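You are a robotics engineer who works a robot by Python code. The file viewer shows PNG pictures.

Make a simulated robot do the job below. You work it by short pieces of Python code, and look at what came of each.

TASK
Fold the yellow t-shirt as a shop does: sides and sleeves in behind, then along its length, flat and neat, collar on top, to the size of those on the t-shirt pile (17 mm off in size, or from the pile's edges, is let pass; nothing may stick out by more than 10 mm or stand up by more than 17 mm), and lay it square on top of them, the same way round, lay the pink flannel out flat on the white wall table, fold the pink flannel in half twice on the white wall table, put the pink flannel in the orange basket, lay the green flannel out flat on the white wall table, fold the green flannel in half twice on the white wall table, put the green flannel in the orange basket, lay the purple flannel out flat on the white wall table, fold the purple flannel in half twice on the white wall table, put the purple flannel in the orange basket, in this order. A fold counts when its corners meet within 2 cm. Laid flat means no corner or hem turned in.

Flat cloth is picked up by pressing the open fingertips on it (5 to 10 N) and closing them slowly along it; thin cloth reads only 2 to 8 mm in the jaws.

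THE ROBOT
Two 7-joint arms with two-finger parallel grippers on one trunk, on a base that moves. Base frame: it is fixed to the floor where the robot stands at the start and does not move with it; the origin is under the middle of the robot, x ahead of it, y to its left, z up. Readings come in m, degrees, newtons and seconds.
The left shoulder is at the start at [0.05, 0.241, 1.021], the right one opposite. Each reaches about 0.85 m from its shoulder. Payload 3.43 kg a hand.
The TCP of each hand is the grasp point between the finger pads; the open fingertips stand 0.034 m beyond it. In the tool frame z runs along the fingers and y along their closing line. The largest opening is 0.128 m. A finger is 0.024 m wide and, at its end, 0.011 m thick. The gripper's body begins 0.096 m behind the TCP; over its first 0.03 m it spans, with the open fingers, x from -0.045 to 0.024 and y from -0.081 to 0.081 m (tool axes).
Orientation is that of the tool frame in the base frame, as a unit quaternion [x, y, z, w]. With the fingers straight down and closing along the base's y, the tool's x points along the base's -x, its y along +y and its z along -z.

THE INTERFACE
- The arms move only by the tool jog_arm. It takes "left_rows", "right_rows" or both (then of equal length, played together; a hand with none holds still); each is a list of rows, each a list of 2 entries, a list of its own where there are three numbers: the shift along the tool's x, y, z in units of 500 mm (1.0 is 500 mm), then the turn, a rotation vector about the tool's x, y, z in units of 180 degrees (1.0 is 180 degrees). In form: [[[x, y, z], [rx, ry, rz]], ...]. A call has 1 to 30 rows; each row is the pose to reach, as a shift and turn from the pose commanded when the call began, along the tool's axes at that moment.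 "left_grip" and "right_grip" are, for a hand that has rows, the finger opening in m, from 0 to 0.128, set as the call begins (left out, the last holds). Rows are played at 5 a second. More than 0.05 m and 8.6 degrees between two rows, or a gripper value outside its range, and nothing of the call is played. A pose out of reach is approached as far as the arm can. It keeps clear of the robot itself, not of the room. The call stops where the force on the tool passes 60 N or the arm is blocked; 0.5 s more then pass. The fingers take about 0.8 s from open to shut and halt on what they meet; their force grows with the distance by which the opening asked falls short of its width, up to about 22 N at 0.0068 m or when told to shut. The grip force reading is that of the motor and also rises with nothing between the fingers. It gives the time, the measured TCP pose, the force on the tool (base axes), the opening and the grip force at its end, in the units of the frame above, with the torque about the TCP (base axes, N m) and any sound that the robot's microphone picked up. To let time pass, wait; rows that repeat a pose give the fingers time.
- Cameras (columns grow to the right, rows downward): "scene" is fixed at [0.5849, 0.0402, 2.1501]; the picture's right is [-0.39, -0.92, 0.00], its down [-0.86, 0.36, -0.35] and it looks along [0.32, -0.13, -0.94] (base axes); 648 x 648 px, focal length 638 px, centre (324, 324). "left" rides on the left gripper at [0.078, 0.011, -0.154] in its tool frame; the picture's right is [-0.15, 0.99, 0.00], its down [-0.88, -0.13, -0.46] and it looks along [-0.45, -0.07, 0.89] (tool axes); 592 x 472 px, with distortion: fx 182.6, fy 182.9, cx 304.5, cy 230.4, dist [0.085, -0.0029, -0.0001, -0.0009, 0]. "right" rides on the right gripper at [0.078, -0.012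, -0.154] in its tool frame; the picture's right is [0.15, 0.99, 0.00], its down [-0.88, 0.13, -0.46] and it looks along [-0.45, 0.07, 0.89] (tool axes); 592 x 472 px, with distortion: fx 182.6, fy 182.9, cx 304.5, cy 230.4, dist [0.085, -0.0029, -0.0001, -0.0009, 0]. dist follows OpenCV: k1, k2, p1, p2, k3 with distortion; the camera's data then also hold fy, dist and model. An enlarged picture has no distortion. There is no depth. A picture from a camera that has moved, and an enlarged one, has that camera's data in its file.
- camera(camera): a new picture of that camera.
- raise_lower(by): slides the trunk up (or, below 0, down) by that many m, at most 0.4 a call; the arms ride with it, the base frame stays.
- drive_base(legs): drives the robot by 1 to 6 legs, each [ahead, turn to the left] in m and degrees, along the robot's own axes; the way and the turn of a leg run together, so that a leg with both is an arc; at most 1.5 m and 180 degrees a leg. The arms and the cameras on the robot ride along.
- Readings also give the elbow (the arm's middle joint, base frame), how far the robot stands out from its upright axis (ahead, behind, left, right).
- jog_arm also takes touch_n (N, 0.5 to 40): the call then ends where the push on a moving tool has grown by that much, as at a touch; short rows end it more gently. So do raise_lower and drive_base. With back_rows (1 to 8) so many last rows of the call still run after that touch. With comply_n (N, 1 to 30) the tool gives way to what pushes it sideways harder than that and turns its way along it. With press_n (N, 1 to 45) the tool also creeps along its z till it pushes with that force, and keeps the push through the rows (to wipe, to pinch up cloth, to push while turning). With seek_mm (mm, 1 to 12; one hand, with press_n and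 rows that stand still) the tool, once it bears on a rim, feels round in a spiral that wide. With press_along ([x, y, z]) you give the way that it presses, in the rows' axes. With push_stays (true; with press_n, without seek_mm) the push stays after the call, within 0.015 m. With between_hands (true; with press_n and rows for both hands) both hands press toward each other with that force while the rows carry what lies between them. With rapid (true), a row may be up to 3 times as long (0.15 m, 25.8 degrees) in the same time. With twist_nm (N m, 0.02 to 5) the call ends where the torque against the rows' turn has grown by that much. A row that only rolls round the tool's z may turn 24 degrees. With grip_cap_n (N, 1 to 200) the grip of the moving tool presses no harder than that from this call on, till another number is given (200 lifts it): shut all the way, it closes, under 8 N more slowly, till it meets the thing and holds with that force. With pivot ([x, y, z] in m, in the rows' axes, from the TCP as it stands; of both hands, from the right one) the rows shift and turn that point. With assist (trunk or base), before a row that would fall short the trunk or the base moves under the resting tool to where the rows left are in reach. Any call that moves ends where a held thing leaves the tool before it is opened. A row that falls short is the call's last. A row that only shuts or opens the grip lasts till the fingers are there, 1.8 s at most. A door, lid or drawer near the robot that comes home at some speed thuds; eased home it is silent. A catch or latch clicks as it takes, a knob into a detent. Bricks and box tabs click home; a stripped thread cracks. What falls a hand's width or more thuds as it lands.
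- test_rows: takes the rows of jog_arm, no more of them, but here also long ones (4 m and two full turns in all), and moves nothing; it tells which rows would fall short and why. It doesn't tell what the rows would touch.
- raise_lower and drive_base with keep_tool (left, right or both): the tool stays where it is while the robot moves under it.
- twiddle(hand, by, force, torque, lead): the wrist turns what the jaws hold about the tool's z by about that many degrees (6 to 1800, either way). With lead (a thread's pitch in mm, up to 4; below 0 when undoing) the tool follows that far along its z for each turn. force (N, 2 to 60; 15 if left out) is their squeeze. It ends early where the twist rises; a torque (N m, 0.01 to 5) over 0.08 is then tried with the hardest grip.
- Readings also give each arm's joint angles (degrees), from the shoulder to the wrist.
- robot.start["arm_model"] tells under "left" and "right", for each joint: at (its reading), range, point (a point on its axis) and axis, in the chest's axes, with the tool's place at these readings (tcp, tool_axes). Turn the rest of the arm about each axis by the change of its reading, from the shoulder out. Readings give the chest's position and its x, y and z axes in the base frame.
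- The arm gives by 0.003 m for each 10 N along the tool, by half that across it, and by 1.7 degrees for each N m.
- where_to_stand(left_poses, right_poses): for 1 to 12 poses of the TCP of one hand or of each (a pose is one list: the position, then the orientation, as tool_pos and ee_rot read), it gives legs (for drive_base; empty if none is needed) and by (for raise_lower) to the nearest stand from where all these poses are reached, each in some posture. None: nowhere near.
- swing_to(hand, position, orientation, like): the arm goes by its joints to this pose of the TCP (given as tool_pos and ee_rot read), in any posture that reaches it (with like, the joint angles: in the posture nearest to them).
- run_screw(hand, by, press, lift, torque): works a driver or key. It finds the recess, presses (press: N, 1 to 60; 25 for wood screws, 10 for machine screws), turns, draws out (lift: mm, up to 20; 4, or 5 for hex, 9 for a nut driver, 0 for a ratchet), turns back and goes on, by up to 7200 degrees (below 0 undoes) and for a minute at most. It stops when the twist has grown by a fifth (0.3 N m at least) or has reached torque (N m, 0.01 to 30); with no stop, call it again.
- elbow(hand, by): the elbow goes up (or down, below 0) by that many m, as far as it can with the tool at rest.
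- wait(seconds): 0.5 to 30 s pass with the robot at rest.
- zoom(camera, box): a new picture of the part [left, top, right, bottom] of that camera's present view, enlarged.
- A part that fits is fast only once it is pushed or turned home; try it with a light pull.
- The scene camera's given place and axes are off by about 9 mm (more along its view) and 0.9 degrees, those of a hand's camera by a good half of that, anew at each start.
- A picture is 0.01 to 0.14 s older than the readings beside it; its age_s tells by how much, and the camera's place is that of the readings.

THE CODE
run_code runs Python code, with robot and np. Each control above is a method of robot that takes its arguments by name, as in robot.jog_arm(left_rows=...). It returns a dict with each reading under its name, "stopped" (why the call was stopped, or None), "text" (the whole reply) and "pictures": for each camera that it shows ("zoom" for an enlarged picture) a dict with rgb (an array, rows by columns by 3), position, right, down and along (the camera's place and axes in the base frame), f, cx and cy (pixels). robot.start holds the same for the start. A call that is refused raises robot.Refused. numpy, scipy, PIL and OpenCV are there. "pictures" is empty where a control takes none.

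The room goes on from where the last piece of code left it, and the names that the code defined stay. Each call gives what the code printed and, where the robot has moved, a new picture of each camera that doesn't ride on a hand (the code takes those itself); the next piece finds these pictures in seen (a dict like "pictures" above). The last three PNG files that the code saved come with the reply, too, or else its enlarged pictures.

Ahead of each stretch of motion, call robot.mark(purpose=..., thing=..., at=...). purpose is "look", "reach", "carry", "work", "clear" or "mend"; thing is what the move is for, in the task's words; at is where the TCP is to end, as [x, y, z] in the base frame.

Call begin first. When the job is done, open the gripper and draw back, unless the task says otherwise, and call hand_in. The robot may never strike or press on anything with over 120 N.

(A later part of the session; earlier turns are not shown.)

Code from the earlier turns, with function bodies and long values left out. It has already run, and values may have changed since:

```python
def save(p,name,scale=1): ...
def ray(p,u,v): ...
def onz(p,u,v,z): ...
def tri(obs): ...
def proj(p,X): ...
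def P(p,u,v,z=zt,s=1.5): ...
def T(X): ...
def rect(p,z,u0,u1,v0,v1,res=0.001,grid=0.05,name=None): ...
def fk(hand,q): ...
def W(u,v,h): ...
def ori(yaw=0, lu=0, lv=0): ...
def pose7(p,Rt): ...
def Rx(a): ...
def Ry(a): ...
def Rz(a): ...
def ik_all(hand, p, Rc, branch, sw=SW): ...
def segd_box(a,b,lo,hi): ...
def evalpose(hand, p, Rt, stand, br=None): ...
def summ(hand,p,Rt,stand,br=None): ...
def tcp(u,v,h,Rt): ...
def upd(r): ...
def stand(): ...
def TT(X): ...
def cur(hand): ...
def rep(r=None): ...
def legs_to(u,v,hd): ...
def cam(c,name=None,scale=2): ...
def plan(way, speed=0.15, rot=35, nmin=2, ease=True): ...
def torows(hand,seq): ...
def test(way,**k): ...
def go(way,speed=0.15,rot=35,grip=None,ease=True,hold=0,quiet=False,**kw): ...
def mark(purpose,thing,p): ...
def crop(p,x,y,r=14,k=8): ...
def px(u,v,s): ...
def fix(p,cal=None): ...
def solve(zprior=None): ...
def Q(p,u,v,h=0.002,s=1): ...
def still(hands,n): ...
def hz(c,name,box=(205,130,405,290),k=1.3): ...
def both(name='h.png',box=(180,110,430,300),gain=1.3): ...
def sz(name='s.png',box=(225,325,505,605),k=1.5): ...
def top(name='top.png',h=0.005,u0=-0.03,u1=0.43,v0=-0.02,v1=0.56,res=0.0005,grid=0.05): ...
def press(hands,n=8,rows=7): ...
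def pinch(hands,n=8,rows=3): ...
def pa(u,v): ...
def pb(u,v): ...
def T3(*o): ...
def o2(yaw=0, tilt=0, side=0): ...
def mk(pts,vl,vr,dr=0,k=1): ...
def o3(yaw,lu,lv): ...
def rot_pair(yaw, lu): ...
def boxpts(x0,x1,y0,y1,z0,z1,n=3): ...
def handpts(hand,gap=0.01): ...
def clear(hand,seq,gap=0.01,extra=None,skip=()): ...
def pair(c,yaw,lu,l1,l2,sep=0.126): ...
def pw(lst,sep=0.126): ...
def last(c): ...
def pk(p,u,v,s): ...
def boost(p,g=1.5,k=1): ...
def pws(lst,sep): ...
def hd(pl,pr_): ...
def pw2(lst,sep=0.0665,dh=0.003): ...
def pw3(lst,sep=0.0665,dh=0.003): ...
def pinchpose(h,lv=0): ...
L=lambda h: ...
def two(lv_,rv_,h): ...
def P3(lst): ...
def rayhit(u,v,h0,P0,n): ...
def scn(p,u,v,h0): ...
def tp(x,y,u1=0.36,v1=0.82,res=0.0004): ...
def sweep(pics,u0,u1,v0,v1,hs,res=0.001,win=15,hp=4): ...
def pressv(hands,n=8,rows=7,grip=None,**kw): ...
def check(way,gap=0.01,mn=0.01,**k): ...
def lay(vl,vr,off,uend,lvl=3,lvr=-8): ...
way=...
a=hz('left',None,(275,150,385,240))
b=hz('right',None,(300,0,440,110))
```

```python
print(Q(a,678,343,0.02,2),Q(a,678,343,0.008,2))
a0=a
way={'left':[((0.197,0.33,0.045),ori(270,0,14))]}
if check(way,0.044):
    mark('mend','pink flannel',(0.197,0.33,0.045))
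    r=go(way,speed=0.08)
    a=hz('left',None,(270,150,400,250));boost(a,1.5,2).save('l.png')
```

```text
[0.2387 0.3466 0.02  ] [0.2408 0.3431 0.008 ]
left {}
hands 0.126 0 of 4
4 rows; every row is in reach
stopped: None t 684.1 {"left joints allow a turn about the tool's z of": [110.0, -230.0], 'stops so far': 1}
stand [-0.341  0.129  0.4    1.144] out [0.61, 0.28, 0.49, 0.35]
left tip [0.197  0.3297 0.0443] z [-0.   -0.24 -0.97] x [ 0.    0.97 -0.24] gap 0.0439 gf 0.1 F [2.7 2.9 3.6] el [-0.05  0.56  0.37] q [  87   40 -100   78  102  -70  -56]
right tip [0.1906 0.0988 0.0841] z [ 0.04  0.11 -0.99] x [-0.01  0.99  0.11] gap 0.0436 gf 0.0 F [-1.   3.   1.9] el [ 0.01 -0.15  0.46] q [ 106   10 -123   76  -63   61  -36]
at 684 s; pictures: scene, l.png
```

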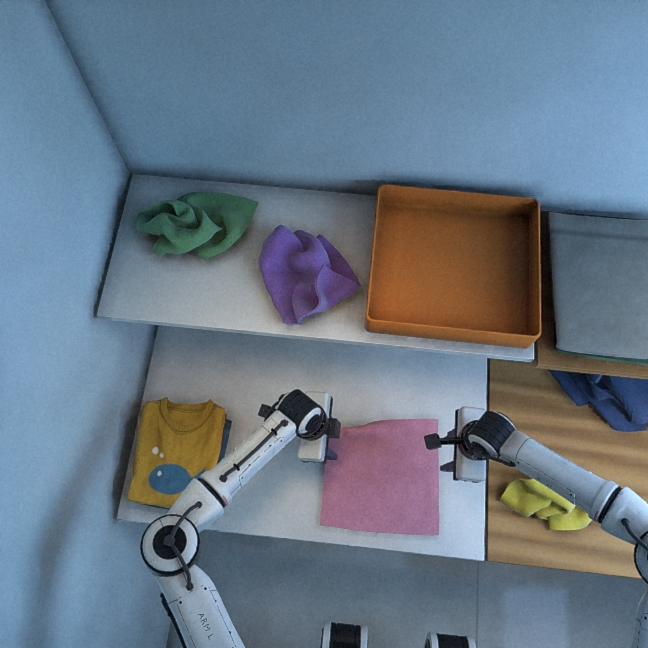

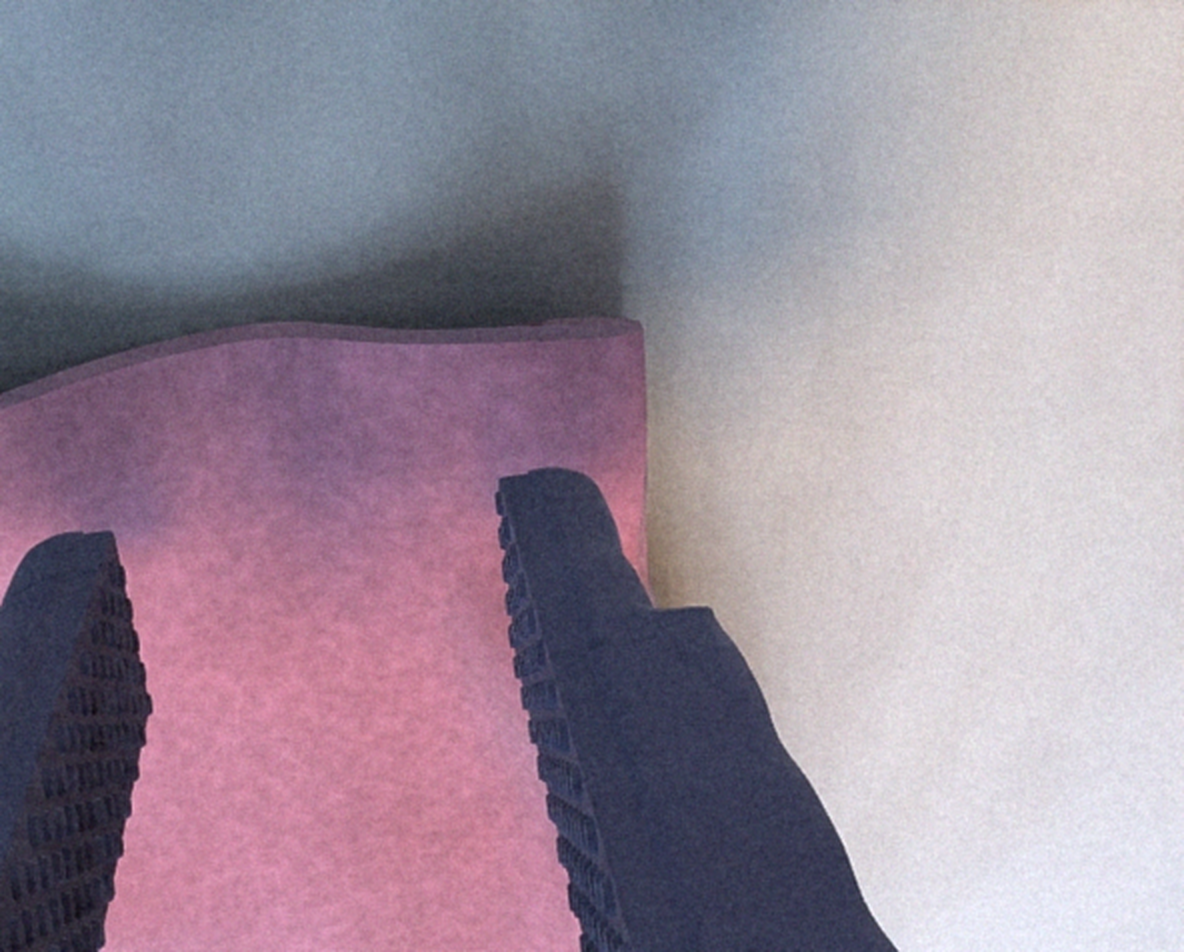

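```python
print('corner',T3(pk(a0,678,345,2),pk(a,642,333,2)))
print('arch',T3(pk(a0,325,362,2),pk(a,280,335,2)))
print('stub end',Q(a,545,322,0.005,2),Q(a,545,322,0.012,2))
```

```text
corner (array([0.239 , 0.3458, 0.0183]), [0.0001, 0.0001])
arch (array([0.1943, 0.3474, 0.0084]), [0.0004, 0.0004])
stub end [0.2288 0.3421 0.005 ] [0.2281 0.3458 0.012 ]
at 684 s; pictures: none, as the robot has not moved
```

```python
Rc=ori(270,0,3)
r=go({'left':[((0.178,0.329,0.028),ori(270,0,6)),((0.172,0.328,0.011),Rc)]},speed=[0.07,0.05],quiet=True)
r=pressv(['left'],8,5)
r=pressv(['left'],8,3,grip=0.0)
r=go({'left':[((0.168,0.327,0.045),ori(270,-5,3)),((0.168,0.322,0.08),ori(270,-12,6))]},speed=0.1)
a=hz('left',None,(230,130,420,280));boost(a,1.5,2).save('l.png')
p,raw=top()
```

```text
stopped: None t 687.4 {'left_mean force': [3.06, 1.4, 3.93], 'right_mean force': [-0.6, 2.07, 0.72], "left joints allow a turn about the tool's z of": [120.0, -210.0], 'stops so far': 1}
stand [-0.341  0.129  0.4    1.144] out [0.59, 0.28, 0.48, 0.35]
left tip [0.1721 0.3271 0.0075] z [ 0.   -0.05 -1.  ] x [ 0.    1.   -0.05] gap 0.0439 gf 0.0 F [1.3 2.9 5.4] el [-0.04  0.54  0.37] q [  88   36 -106   84   92  -70  -43]
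right tip [0.1905 0.0988 0.0843] z [ 0.04  0.11 -0.99] x [-0.01  0.99  0.11] gap 0.0436 gf 0.1 F [-1.1  1.1  0.6] el [ 0.01 -0.15  0.46] q [ 106   10 -123   76  -63   61  -36]
stopped: None t 693.0 {'left_mean force': [1.9, 1.68, 8.23], 'right_mean force': [1.99, 1.54, 0.62], "left joints allow a turn about the tool's z of": [120.0, -210.0], 'stops so far': 1}
stand [-0.341  0.129  0.4    1.144] out [0.59, 0.28, 0.48, 0.35]
left tip [0.1715 0.327  0.0069] z [ 0.   -0.06 -1.  ] x [ 0.    1.   -0.06] gap 0.0065 gf 4.7 F [1.  2.1 7.5] el [-0.04  0.54  0.37] q [  87   36 -106   84   92  -70  -43]
right tip [0.1904 0.0987 0.0843] z [ 0.04  0.11 -0.99] x [-0.01  0.99  0.11] gap 0.0436 gf 0.1 F [1.1 2.2 0.2] el [ 0.01 -0.15  0.46] q [ 106   10 -123   76  -63   61  -36]
stopped: None t 694.8 {"left joints allow a turn about the tool's z of": [140.0, -200.0], 'stops so far': 1}
stand [-0.341  0.129  0.4    1.144] out [0.59, 0.28, 0.52, 0.35]
left tip [0.1681 0.3223 0.0781] z [ 0.2  -0.1  -0.98] x [ 0.02  0.99 -0.1 ] gap 0.0059 gf 3.8 F [2.5 2.2 0.7] el [-0.07  0.58  0.4 ] q [  94   46 -103  102   84  -68  -33]
right tip [0.1906 0.0989 0.0841] z [ 0.04  0.11 -0.99] x [-0.01  0.99  0.11] gap 0.0436 gf 0.0 F [-0.8  2.4 -0.2] el [ 0.01 -0.15  0.46] q [ 106   10 -123   76  -63   61  -36]
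at 695 s; pictures: scene, l.png, top.png
```

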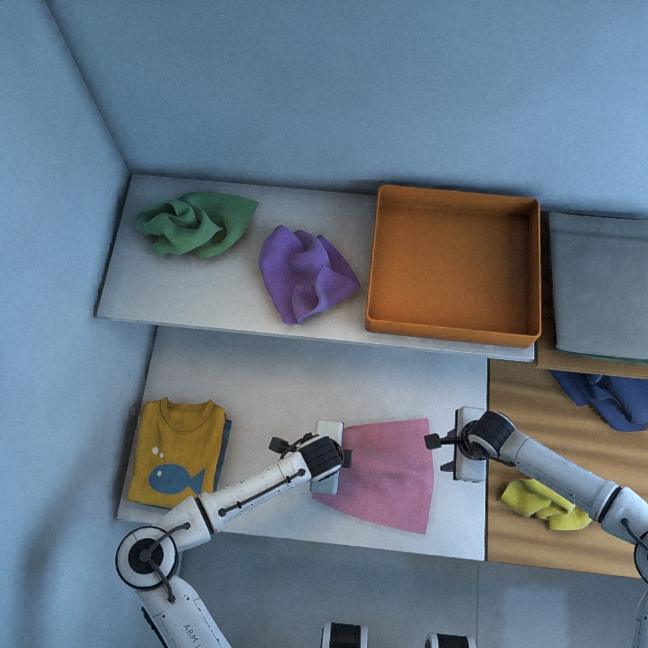

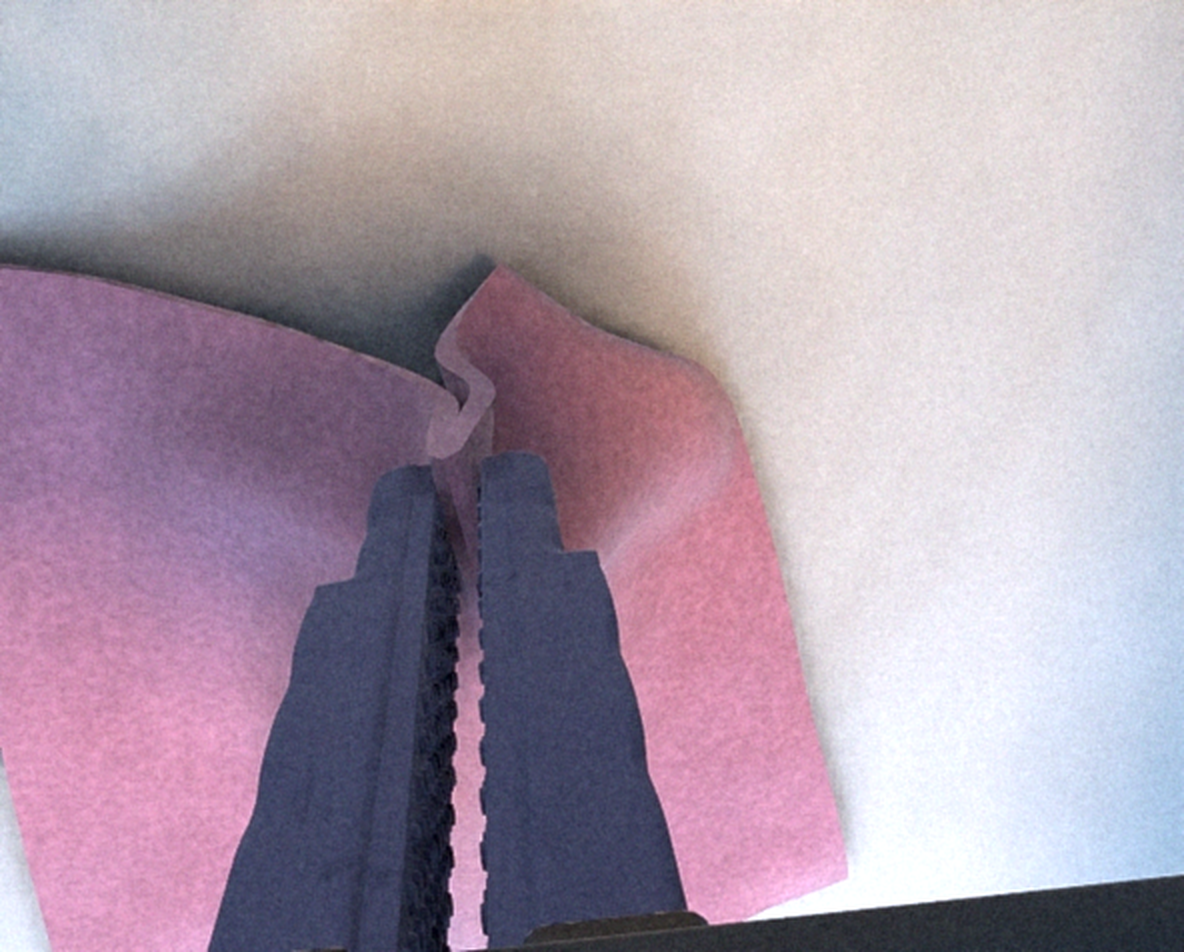

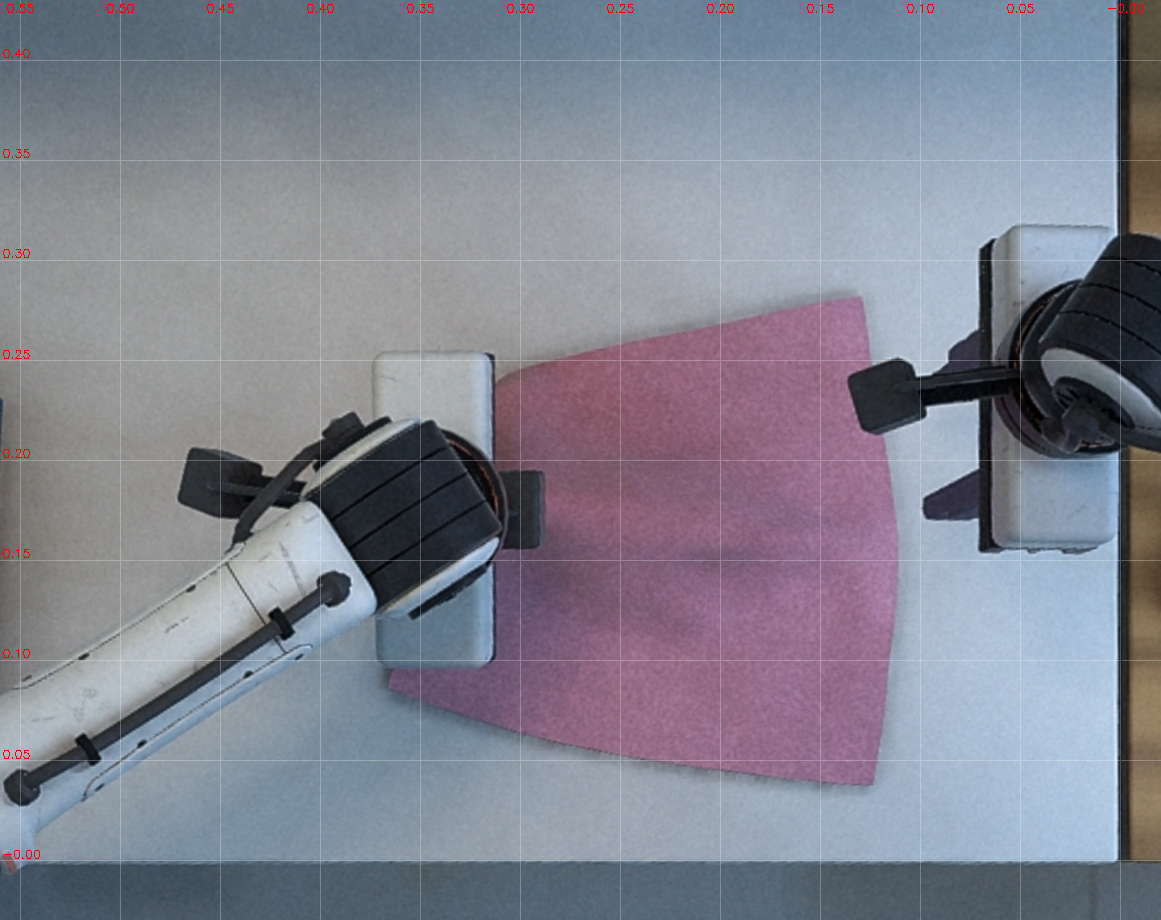

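```python
r=go({'left':[((0.151,0.324,0.06),ori(270,-18,5)),((0.144,0.328,0.037),ori(270,-14,4)),((0.153,0.333,0.015),ori(270,-3,3))]},speed=0.06,quiet=True)
a=hz('left',None,(200,130,440,280));boost(a,1.5,1.3).save('l.png')
```

```text
at 697 s; pictures: scene, l.png
```

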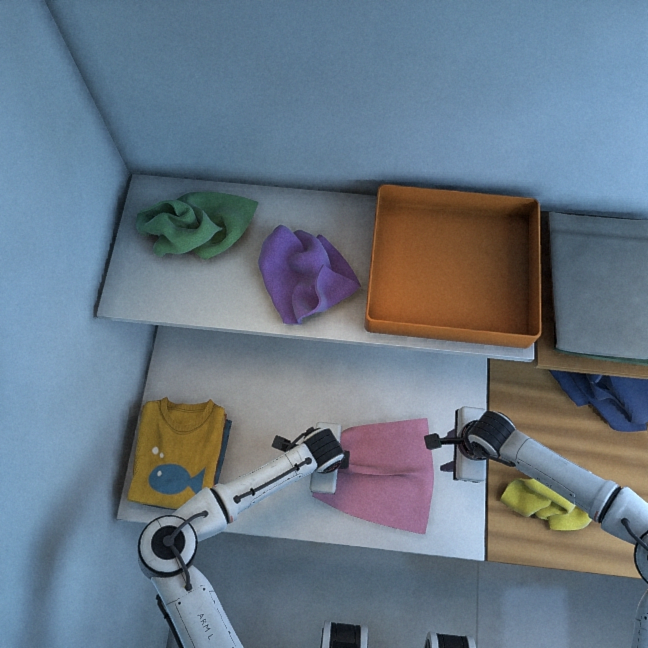

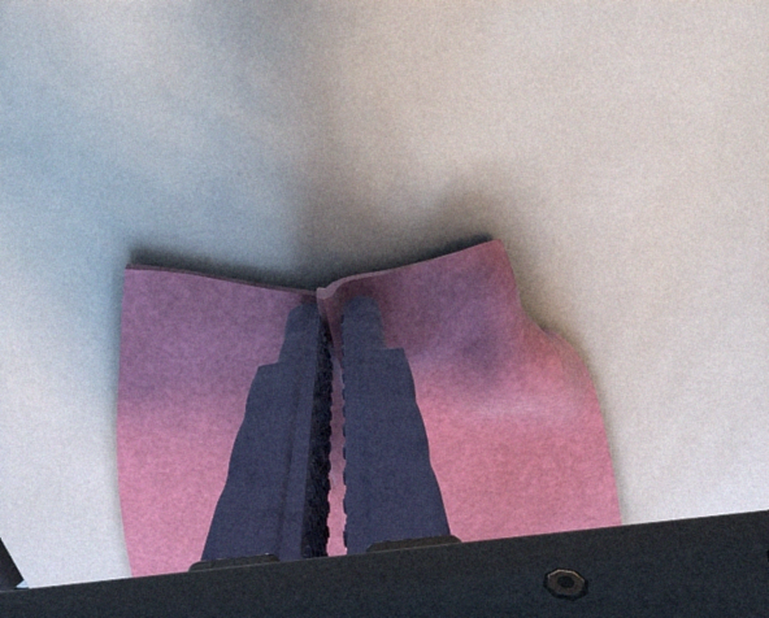

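```python
r=go({'left':[((0.155,0.331,0.009),ori(270,0,3))]},speed=0.04,quiet=True)
r=pressv(['left'],6,3)
r=pressv(['left'],6,4,grip=0.085)
p_,Rm=cur('left')
r=go({'left':[((p_[0],p_[1],0.03),Rm),((p_[0],p_[1]+0.01,0.075),Rm)]},speed=[0.06,0.12])
a,b=both('h.png',(120,20,480,310),1.3)
p,raw=top()
```

```text
stopped: None t 698.9 {'left_mean force': [2.49, 2.19, 7.85], 'right_mean force': [0.69, 2.16, 0.01], "left joints allow a turn about the tool's z of": [130.0, -210.0], 'stops so far': 1}
stand [-0.341  0.129  0.4    1.144] out [0.59, 0.28, 0.49, 0.35]
left tip [0.1546 0.3309 0.0123] z [ 0.01 -0.05 -1.  ] x [ 0.01  1.   -0.05] gap 0.0058 gf 3.7 F [1.5 3.2 6.4] el [-0.04  0.55  0.37] q [  88   39 -106   90   90  -70  -40]
right tip [0.1904 0.0989 0.0843] z [ 0.04  0.11 -0.99] x [-0.01  0.99  0.11] gap 0.0436 gf 0.0 F [-0.5  1.7  0.2] el [ 0.01 -0.15  0.46] q [ 106   10 -123   75  -63   61  -36]
stopped: None t 701.0 {'left_mean force': [1.7, 2.31, 5.81], 'right_mean force': [0.86, 1.3, 0.72], "left joints allow a turn about the tool's z of": [130.0, -210.0], 'stops so far': 1}
stand [-0.341  0.129  0.4    1.144] out [0.59, 0.28, 0.49, 0.35]
left tip [0.1543 0.3306 0.012 ] z [ 0.01 -0.05 -1.  ] x [ 0.    1.   -0.05] gap 0.0844 gf 0.0 F [1.3 2.4 6.5] el [-0.04  0.55  0.37] q [  88   39 -106   90   90  -70  -40]
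right tip [0.1904 0.0989 0.0843] z [ 0.04  0.11 -0.99] x [-0.01  0.99  0.11] gap 0.0436 gf 0.0 F [-0.2  2.   0.3] el [ 0.01 -0.15  0.46] q [ 106   10 -123   75  -63   61  -36]
stopped: None t 702.6 {"left joints allow a turn about the tool's z of": [130.0, -210.0], 'stops so far': 1}
stand [-0.341  0.129  0.4    1.144] out [0.59, 0.28, 0.5, 0.35]
left tip [0.155  0.3414 0.0734] z [ 0.   -0.05 -1.  ] x [ 0.    1.   -0.05] gap 0.0846 gf 0.1 F [1.4 3.3 1.9] el [-0.05  0.57  0.4 ] q [  93   42 -102   92   94  -78  -41]
right tip [0.1906 0.0988 0.0841] z [ 0.04  0.11 -0.99] x [-0.01  0.99  0.11] gap 0.0436 gf 0.0 F [ 0.   2.  -0.1] el [ 0.01 -0.15  0.46] q [ 106   10 -123   75  -63   61  -36]
at 703 s; pictures: scene, h.png, top.png
```

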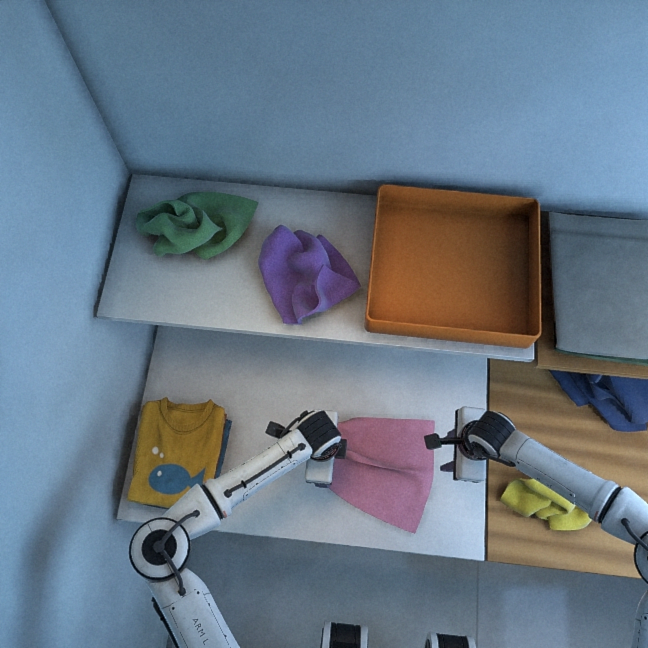

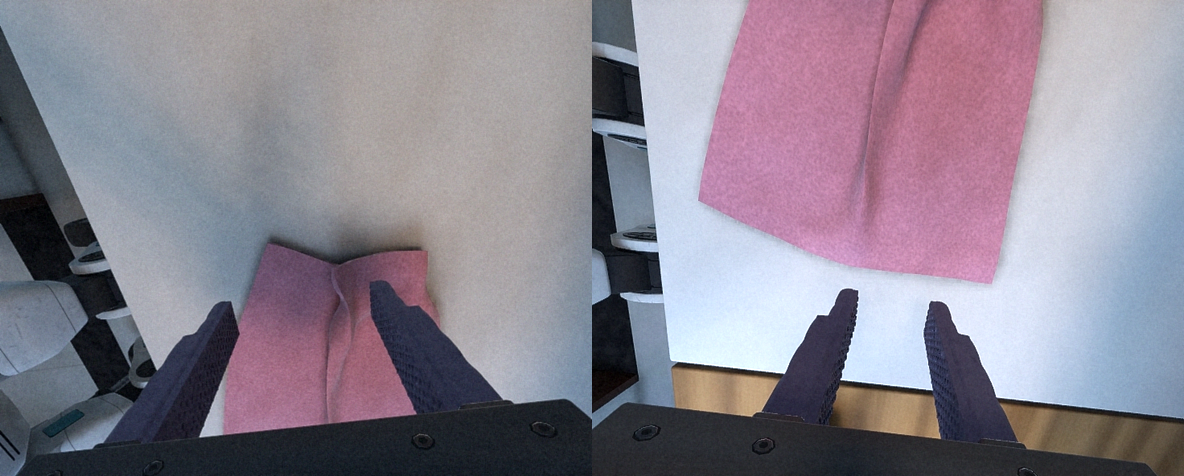

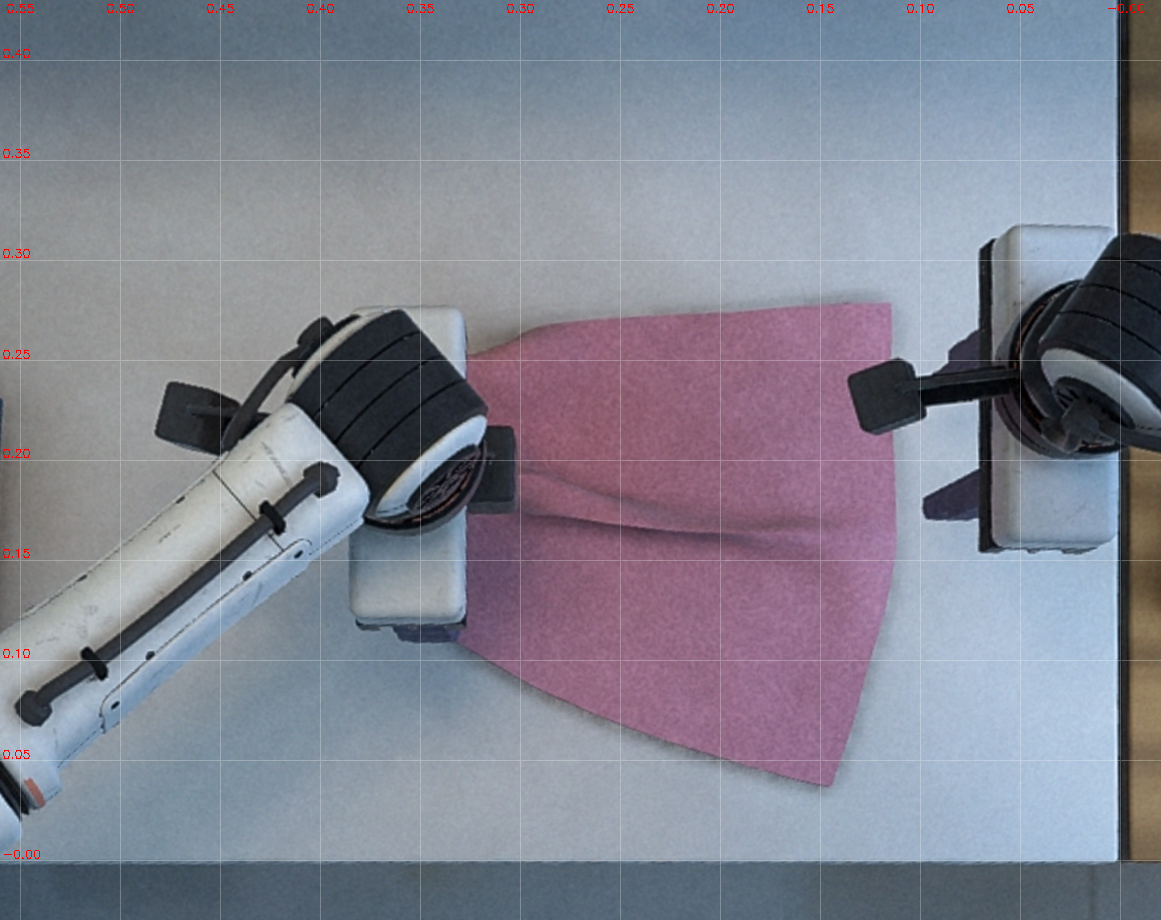

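```python
a=hz('left',None,(235,170,395,300));boost(a,1.5,2).save('l.png')
```

```text
at 703 s; pictures: l.png
```

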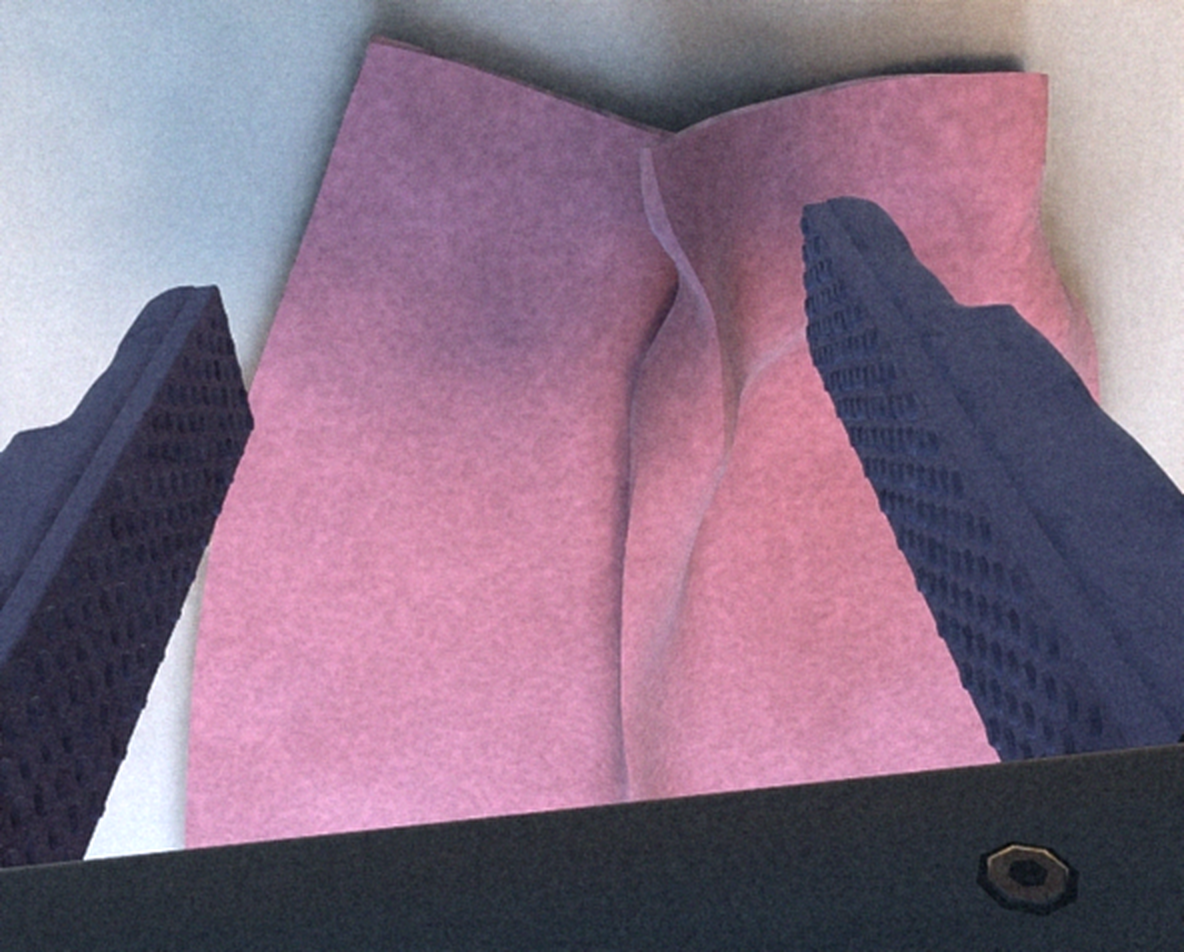

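```python
NL=Q(a,372,42,0.007,2);print('NL',NL,'FL',Q(a,1047,73,0.01,2),'ridge',Q(a,675,135,0.008,2),'near hem',Q(a,255,400,0.007,2))
c=NL+np.array([0.016,-0.026,0]);print(c)
Rc=ori(270,0,2)
mark('mend','pink flannel',(c[0],c[1],0.007))
r=go({'left':[((c[0],c[1],0.035),Rc),((c[0],c[1],0.010),Rc)]},speed=[0.08,0.05],grip={'left':0.008},quiet=True)
r=pressv(['left'],7,4)
p_,Rm=cur('left')
mark('mend','pink flannel',(0.05,0.335,0.007))
r=go({'left':[((0.095,0.345,p_[2]),ori(278,0,2)),((0.05,0.338,p_[2]),ori(286,0,2))]},speed=0.06,press_n=6)
a,b=both('h.png',(120,20,480,310),1.3)
p,raw=top()
```

```text
NL [0.1317 0.3706 0.007 ] FL [0.2518 0.3485 0.01  ] ridge [0.1845 0.346  0.008 ] near hem [0.0932 0.3018 0.007 ]
[0.1477 0.3446 0.007 ]
stopped: None t 705.5 {'left_mean force': [2.03, 1.07, 3.96], 'right_mean force': [0.69, 2.54, -0.02], "left joints allow a turn about the tool's z of": [130.0, -210.0], 'stops so far': 1}
stand [-0.341  0.129  0.4    1.144] out [0.59, 0.28, 0.5, 0.35]
left tip [0.1474 0.3441 0.0076] z [ 0.   -0.04 -1.  ] x [ 0.    1.   -0.04] gap 0.007 gf 0.1 F [0.9 1.7 3.9] el [-0.05  0.56  0.37] q [  87   41 -106   91   89  -70  -41]
right tip [0.1905 0.0988 0.0842] z [ 0.04  0.11 -0.99] x [-0.01  0.99  0.11] gap 0.0436 gf 0.0 F [-0.6  2.5  0. ] el [ 0.01 -0.15  0.46] q [ 106   10 -123   75  -63   61  -36]
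stopped: None t 708.1 {"left joints allow a turn about the tool's z of": [160.0, -180.0], 'stops so far': 1}
stand [-0.341  0.129  0.4    1.144] out [0.59, 0.28, 0.53, 0.35]
left tip [0.0506 0.3378 0.0068] z [ 0.   -0.03 -1.  ] x [-0.28  0.96 -0.03] gap 0.007 gf 0.0 F [5.  2.9 5.6] el [-0.09  0.6   0.37] q [  87   50 -107  115   80  -71   -8]
right tip [0.1905 0.0988 0.0842] z [ 0.04  0.11 -0.99] x [-0.01  0.99  0.11] gap 0.0436 gf 0.0 F [-0.4  2.   1.4] el [ 0.01 -0.15  0.46] q [ 106   10 -123   75  -63   61  -36]
at 708 s; pictures: scene, h.png, top.png
```

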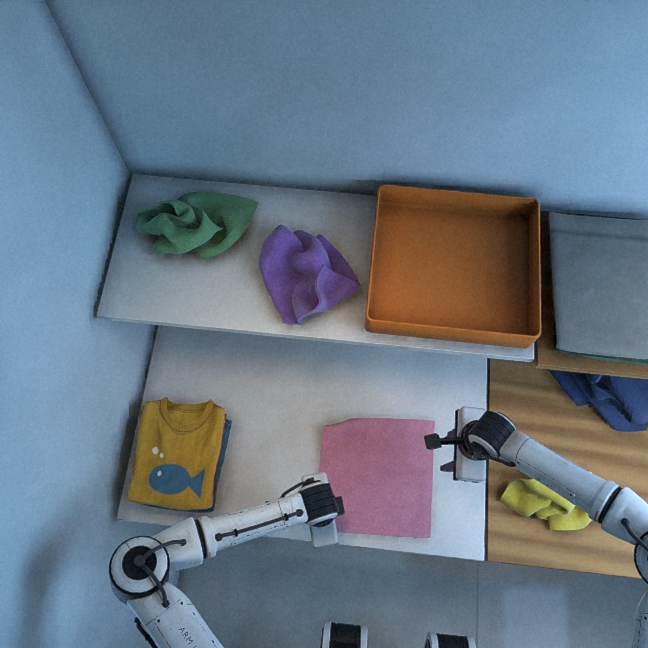

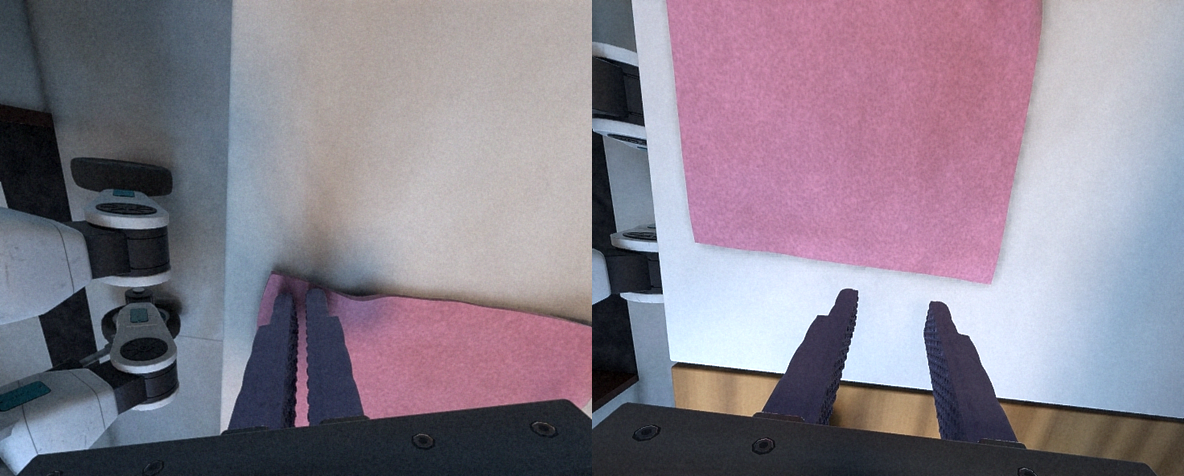

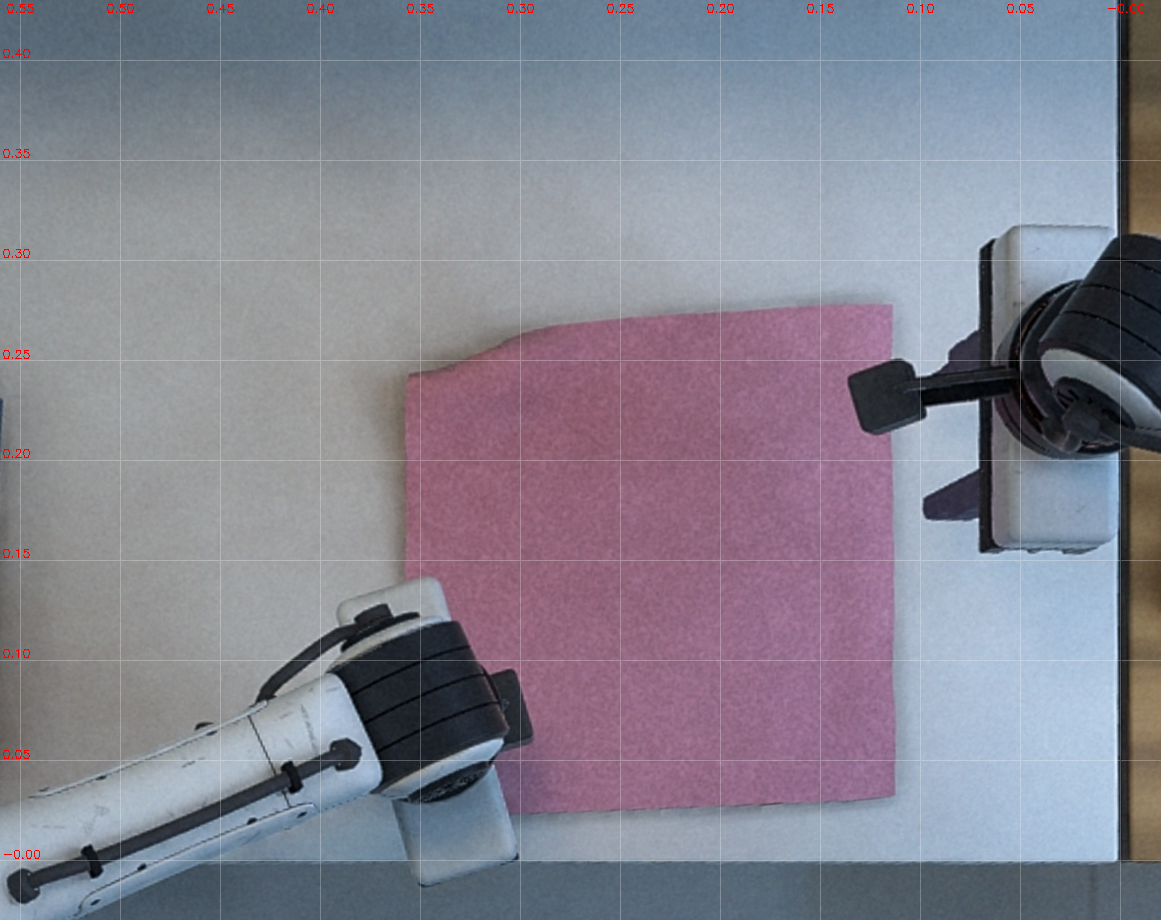

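```python
a=hz('left',None,(420,160,560,280));boost(a,1.3,2).save('l.png')
ps=sz(None,(305,395,375,465));ps['who']='scene';boost(ps,1.2,1.5).save('s.png')
```

```text
at 708 s; pictures: l.png, s.png
```

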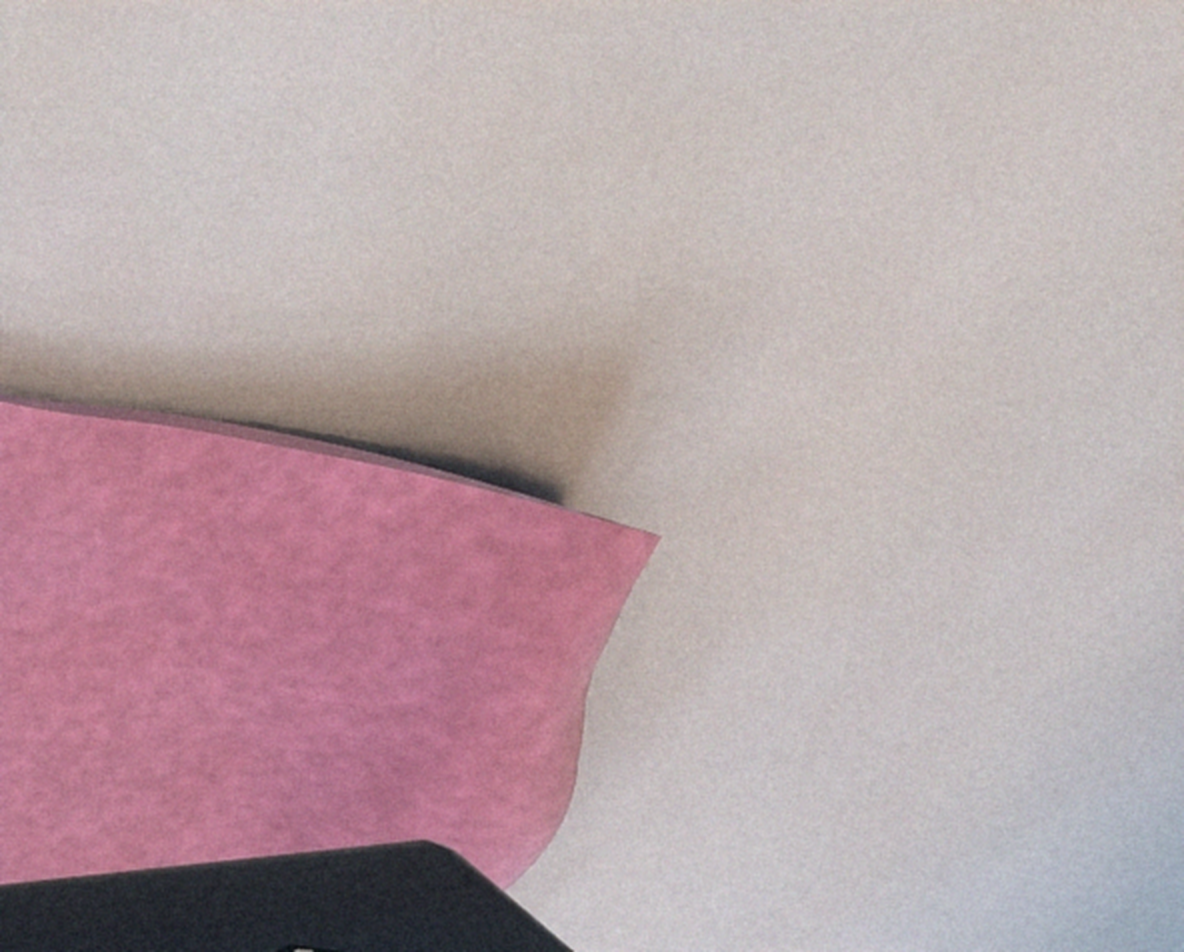

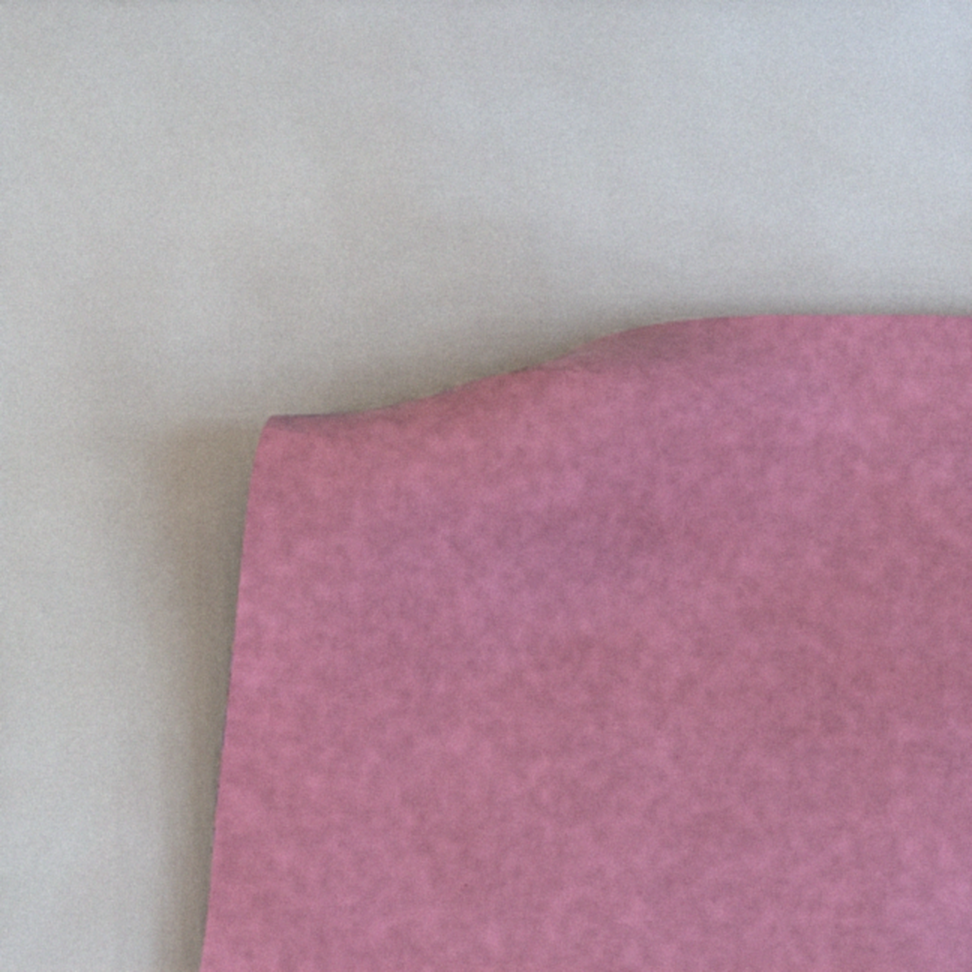

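```python
F,e=T3(pk(a,660,536,2),pk(ps,268,417,1.5));print(F,e)
p_,Rm=cur('left')
c=np.array([F[0]-0.012,F[1]-0.016]);Rc=ori(270,0,2)
way={'left':[((0.052,0.338,0.035),ori(284,0,2)),((0.15,0.338,0.06),ori(275,0,2)),((c[0],c[1],0.04),Rc),((c[0],c[1],0.011),Rc)]}
if check(way,0.05):
    mark('mend','pink flannel',(c[0],c[1],0.008))
    r=go(way,speed=[0.08,0.15,0.12,0.05],grip={'left':0.008},quiet=True) if False else None
    r=go({'left':way['left'][:1]},speed=0.08,quiet=True,ease=False)
    r=go({'left':way['left'][1:]},speed=[0.15,0.12,0.05],grip={'left':0.05})
    a=hz('left',None,(230,130,400,270));boost(a,1.4,2).save('l.png')
```

```text
[0.2408 0.3549 0.0153] [0.0006, 0.0006]
left {'shelf': (0.044, 'wrist', 7)}
hands 0.118 5 of 10
10 rows; every row is in reach
stopped: None t 711.6 {"left joints allow a turn about the tool's z of": [110.0, -230.0], 'stops so far': 1}
stand [-0.341  0.129  0.4    1.144] out [0.64, 0.28, 0.44, 0.35]
left tip [0.2293 0.3378 0.0111] z [ 0.   -0.04 -1.  ] x [ 0.    1.   -0.04] gap 0.0499 gf 0.0 F [1.8 1.6 3.1] el [-0.02  0.5   0.35] q [  84   29 -100   65   92  -75  -54]
right tip [0.1906 0.0989 0.0841] z [ 0.04  0.11 -0.99] x [-0.01  0.99  0.11] gap 0.0436 gf 0.1 F [1.3 0.9 0.1] el [ 0.01 -0.15  0.46] q [ 106   10 -123   76  -63   61  -36]
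at 712 s; pictures: scene, l.png
```

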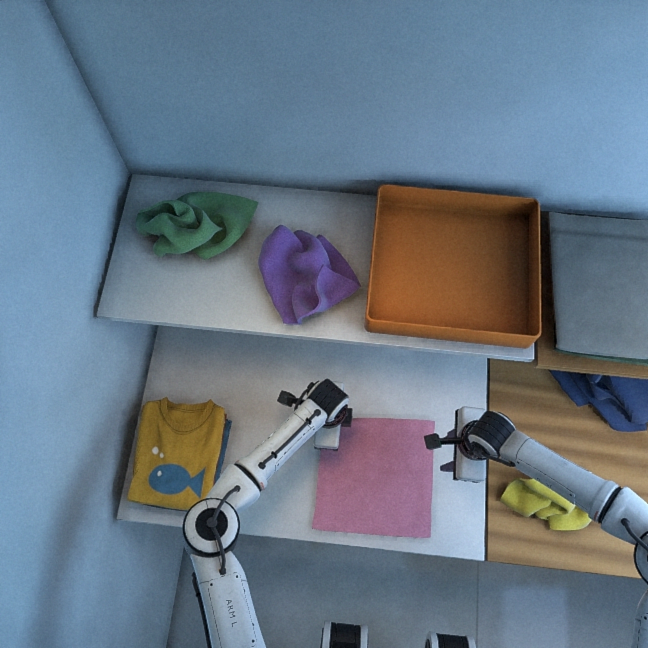

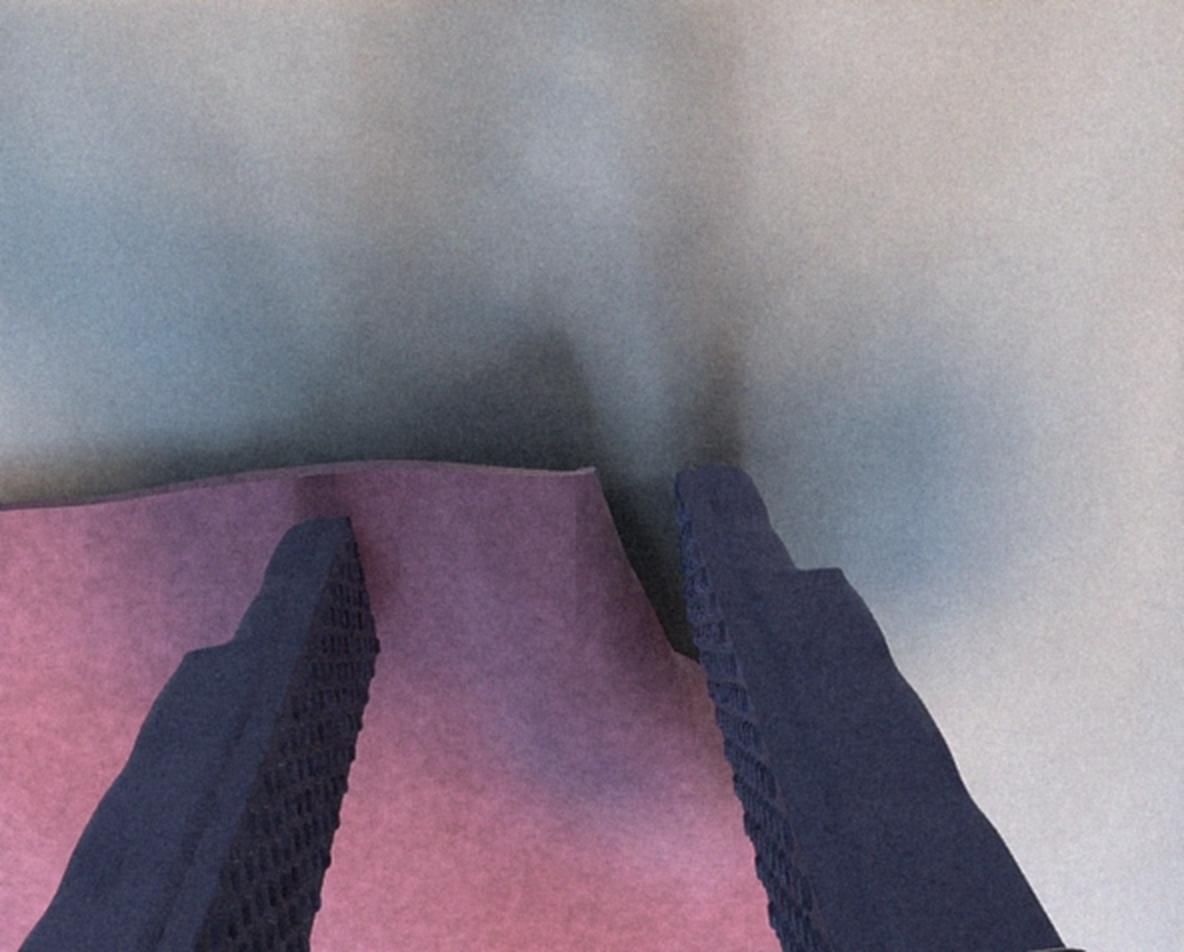

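```python
r=go({'left':[((c[0],c[1],0.007),Rc)]},speed=0.03,quiet=True)
r=upd(robot.jog_arm(**still(['left'],1),left_grip=0.0));rep(r)
r=go({'left':[((c[0]+0.005,c[1],0.035),ori(270,-12,2)),((c[0]+0.008,c[1]+0.003,0.062),ori(270,-28,4))]},speed=0.08)
a=hz('left',None,(230,130,400,270));boost(a,1.4,2).save('l.png')
ps=sz(None,(295,385,385,475));ps['who']='scene';boost(ps,1.2,1.5).save('s.png')
```

```text
stopped: None t 713.7 {'left_mean force': [2.01, 0.84, 4.0], 'right_mean force': [1.28, 0.52, -0.36], "left joints allow a turn about the tool's z of": [110.0, -230.0], 'stops so far': 1}
stand [-0.341  0.129  0.4    1.144] out [0.64, 0.28, 0.44, 0.35]
left tip [0.2288 0.3388 0.008 ] z [ 0.   -0.03 -1.  ] x [ 0.    1.   -0.03] gap 0.0052 gf 22.2 F [1.3 2.1 3.5] el [-0.02  0.5   0.35] q [  84   29 -100   65   92  -74  -54]
right tip [0.1905 0.0988 0.0841] z [ 0.04  0.11 -0.99] x [-0.01  0.99  0.11] gap 0.0436 gf 0.0 F [ 0.9  1.7 -0.3] el [ 0.01 -0.15  0.46] q [ 106   10 -123   76  -63   61  -36]
stopped: None t 715.4 {"left joints allow a turn about the tool's z of": [160.0, -210.0], 'stops so far': 1}
stand [-0.341  0.129  0.4    1.144] out [0.59, 0.28, 0.52, 0.35]
left tip [0.236  0.3423 0.0618] z [ 0.47 -0.07 -0.88] x [ 0.04  1.   -0.06] gap 0.0052 gf 22.0 F [ 1.2  1.3 -0.7] el [-0.07  0.59  0.38] q [  89   47 -104  102   62  -58  -26]
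right tip [0.1904 0.0989 0.0842] z [ 0.04  0.11 -0.99] x [-0.01  0.99  0.11] gap 0.0436 gf 0.0 F [1.8 2.6 0.1] el [ 0.01 -0.15  0.46] q [ 106   10 -123   75  -63   61  -36]
at 716 s; pictures: scene, l.png, s.png
```

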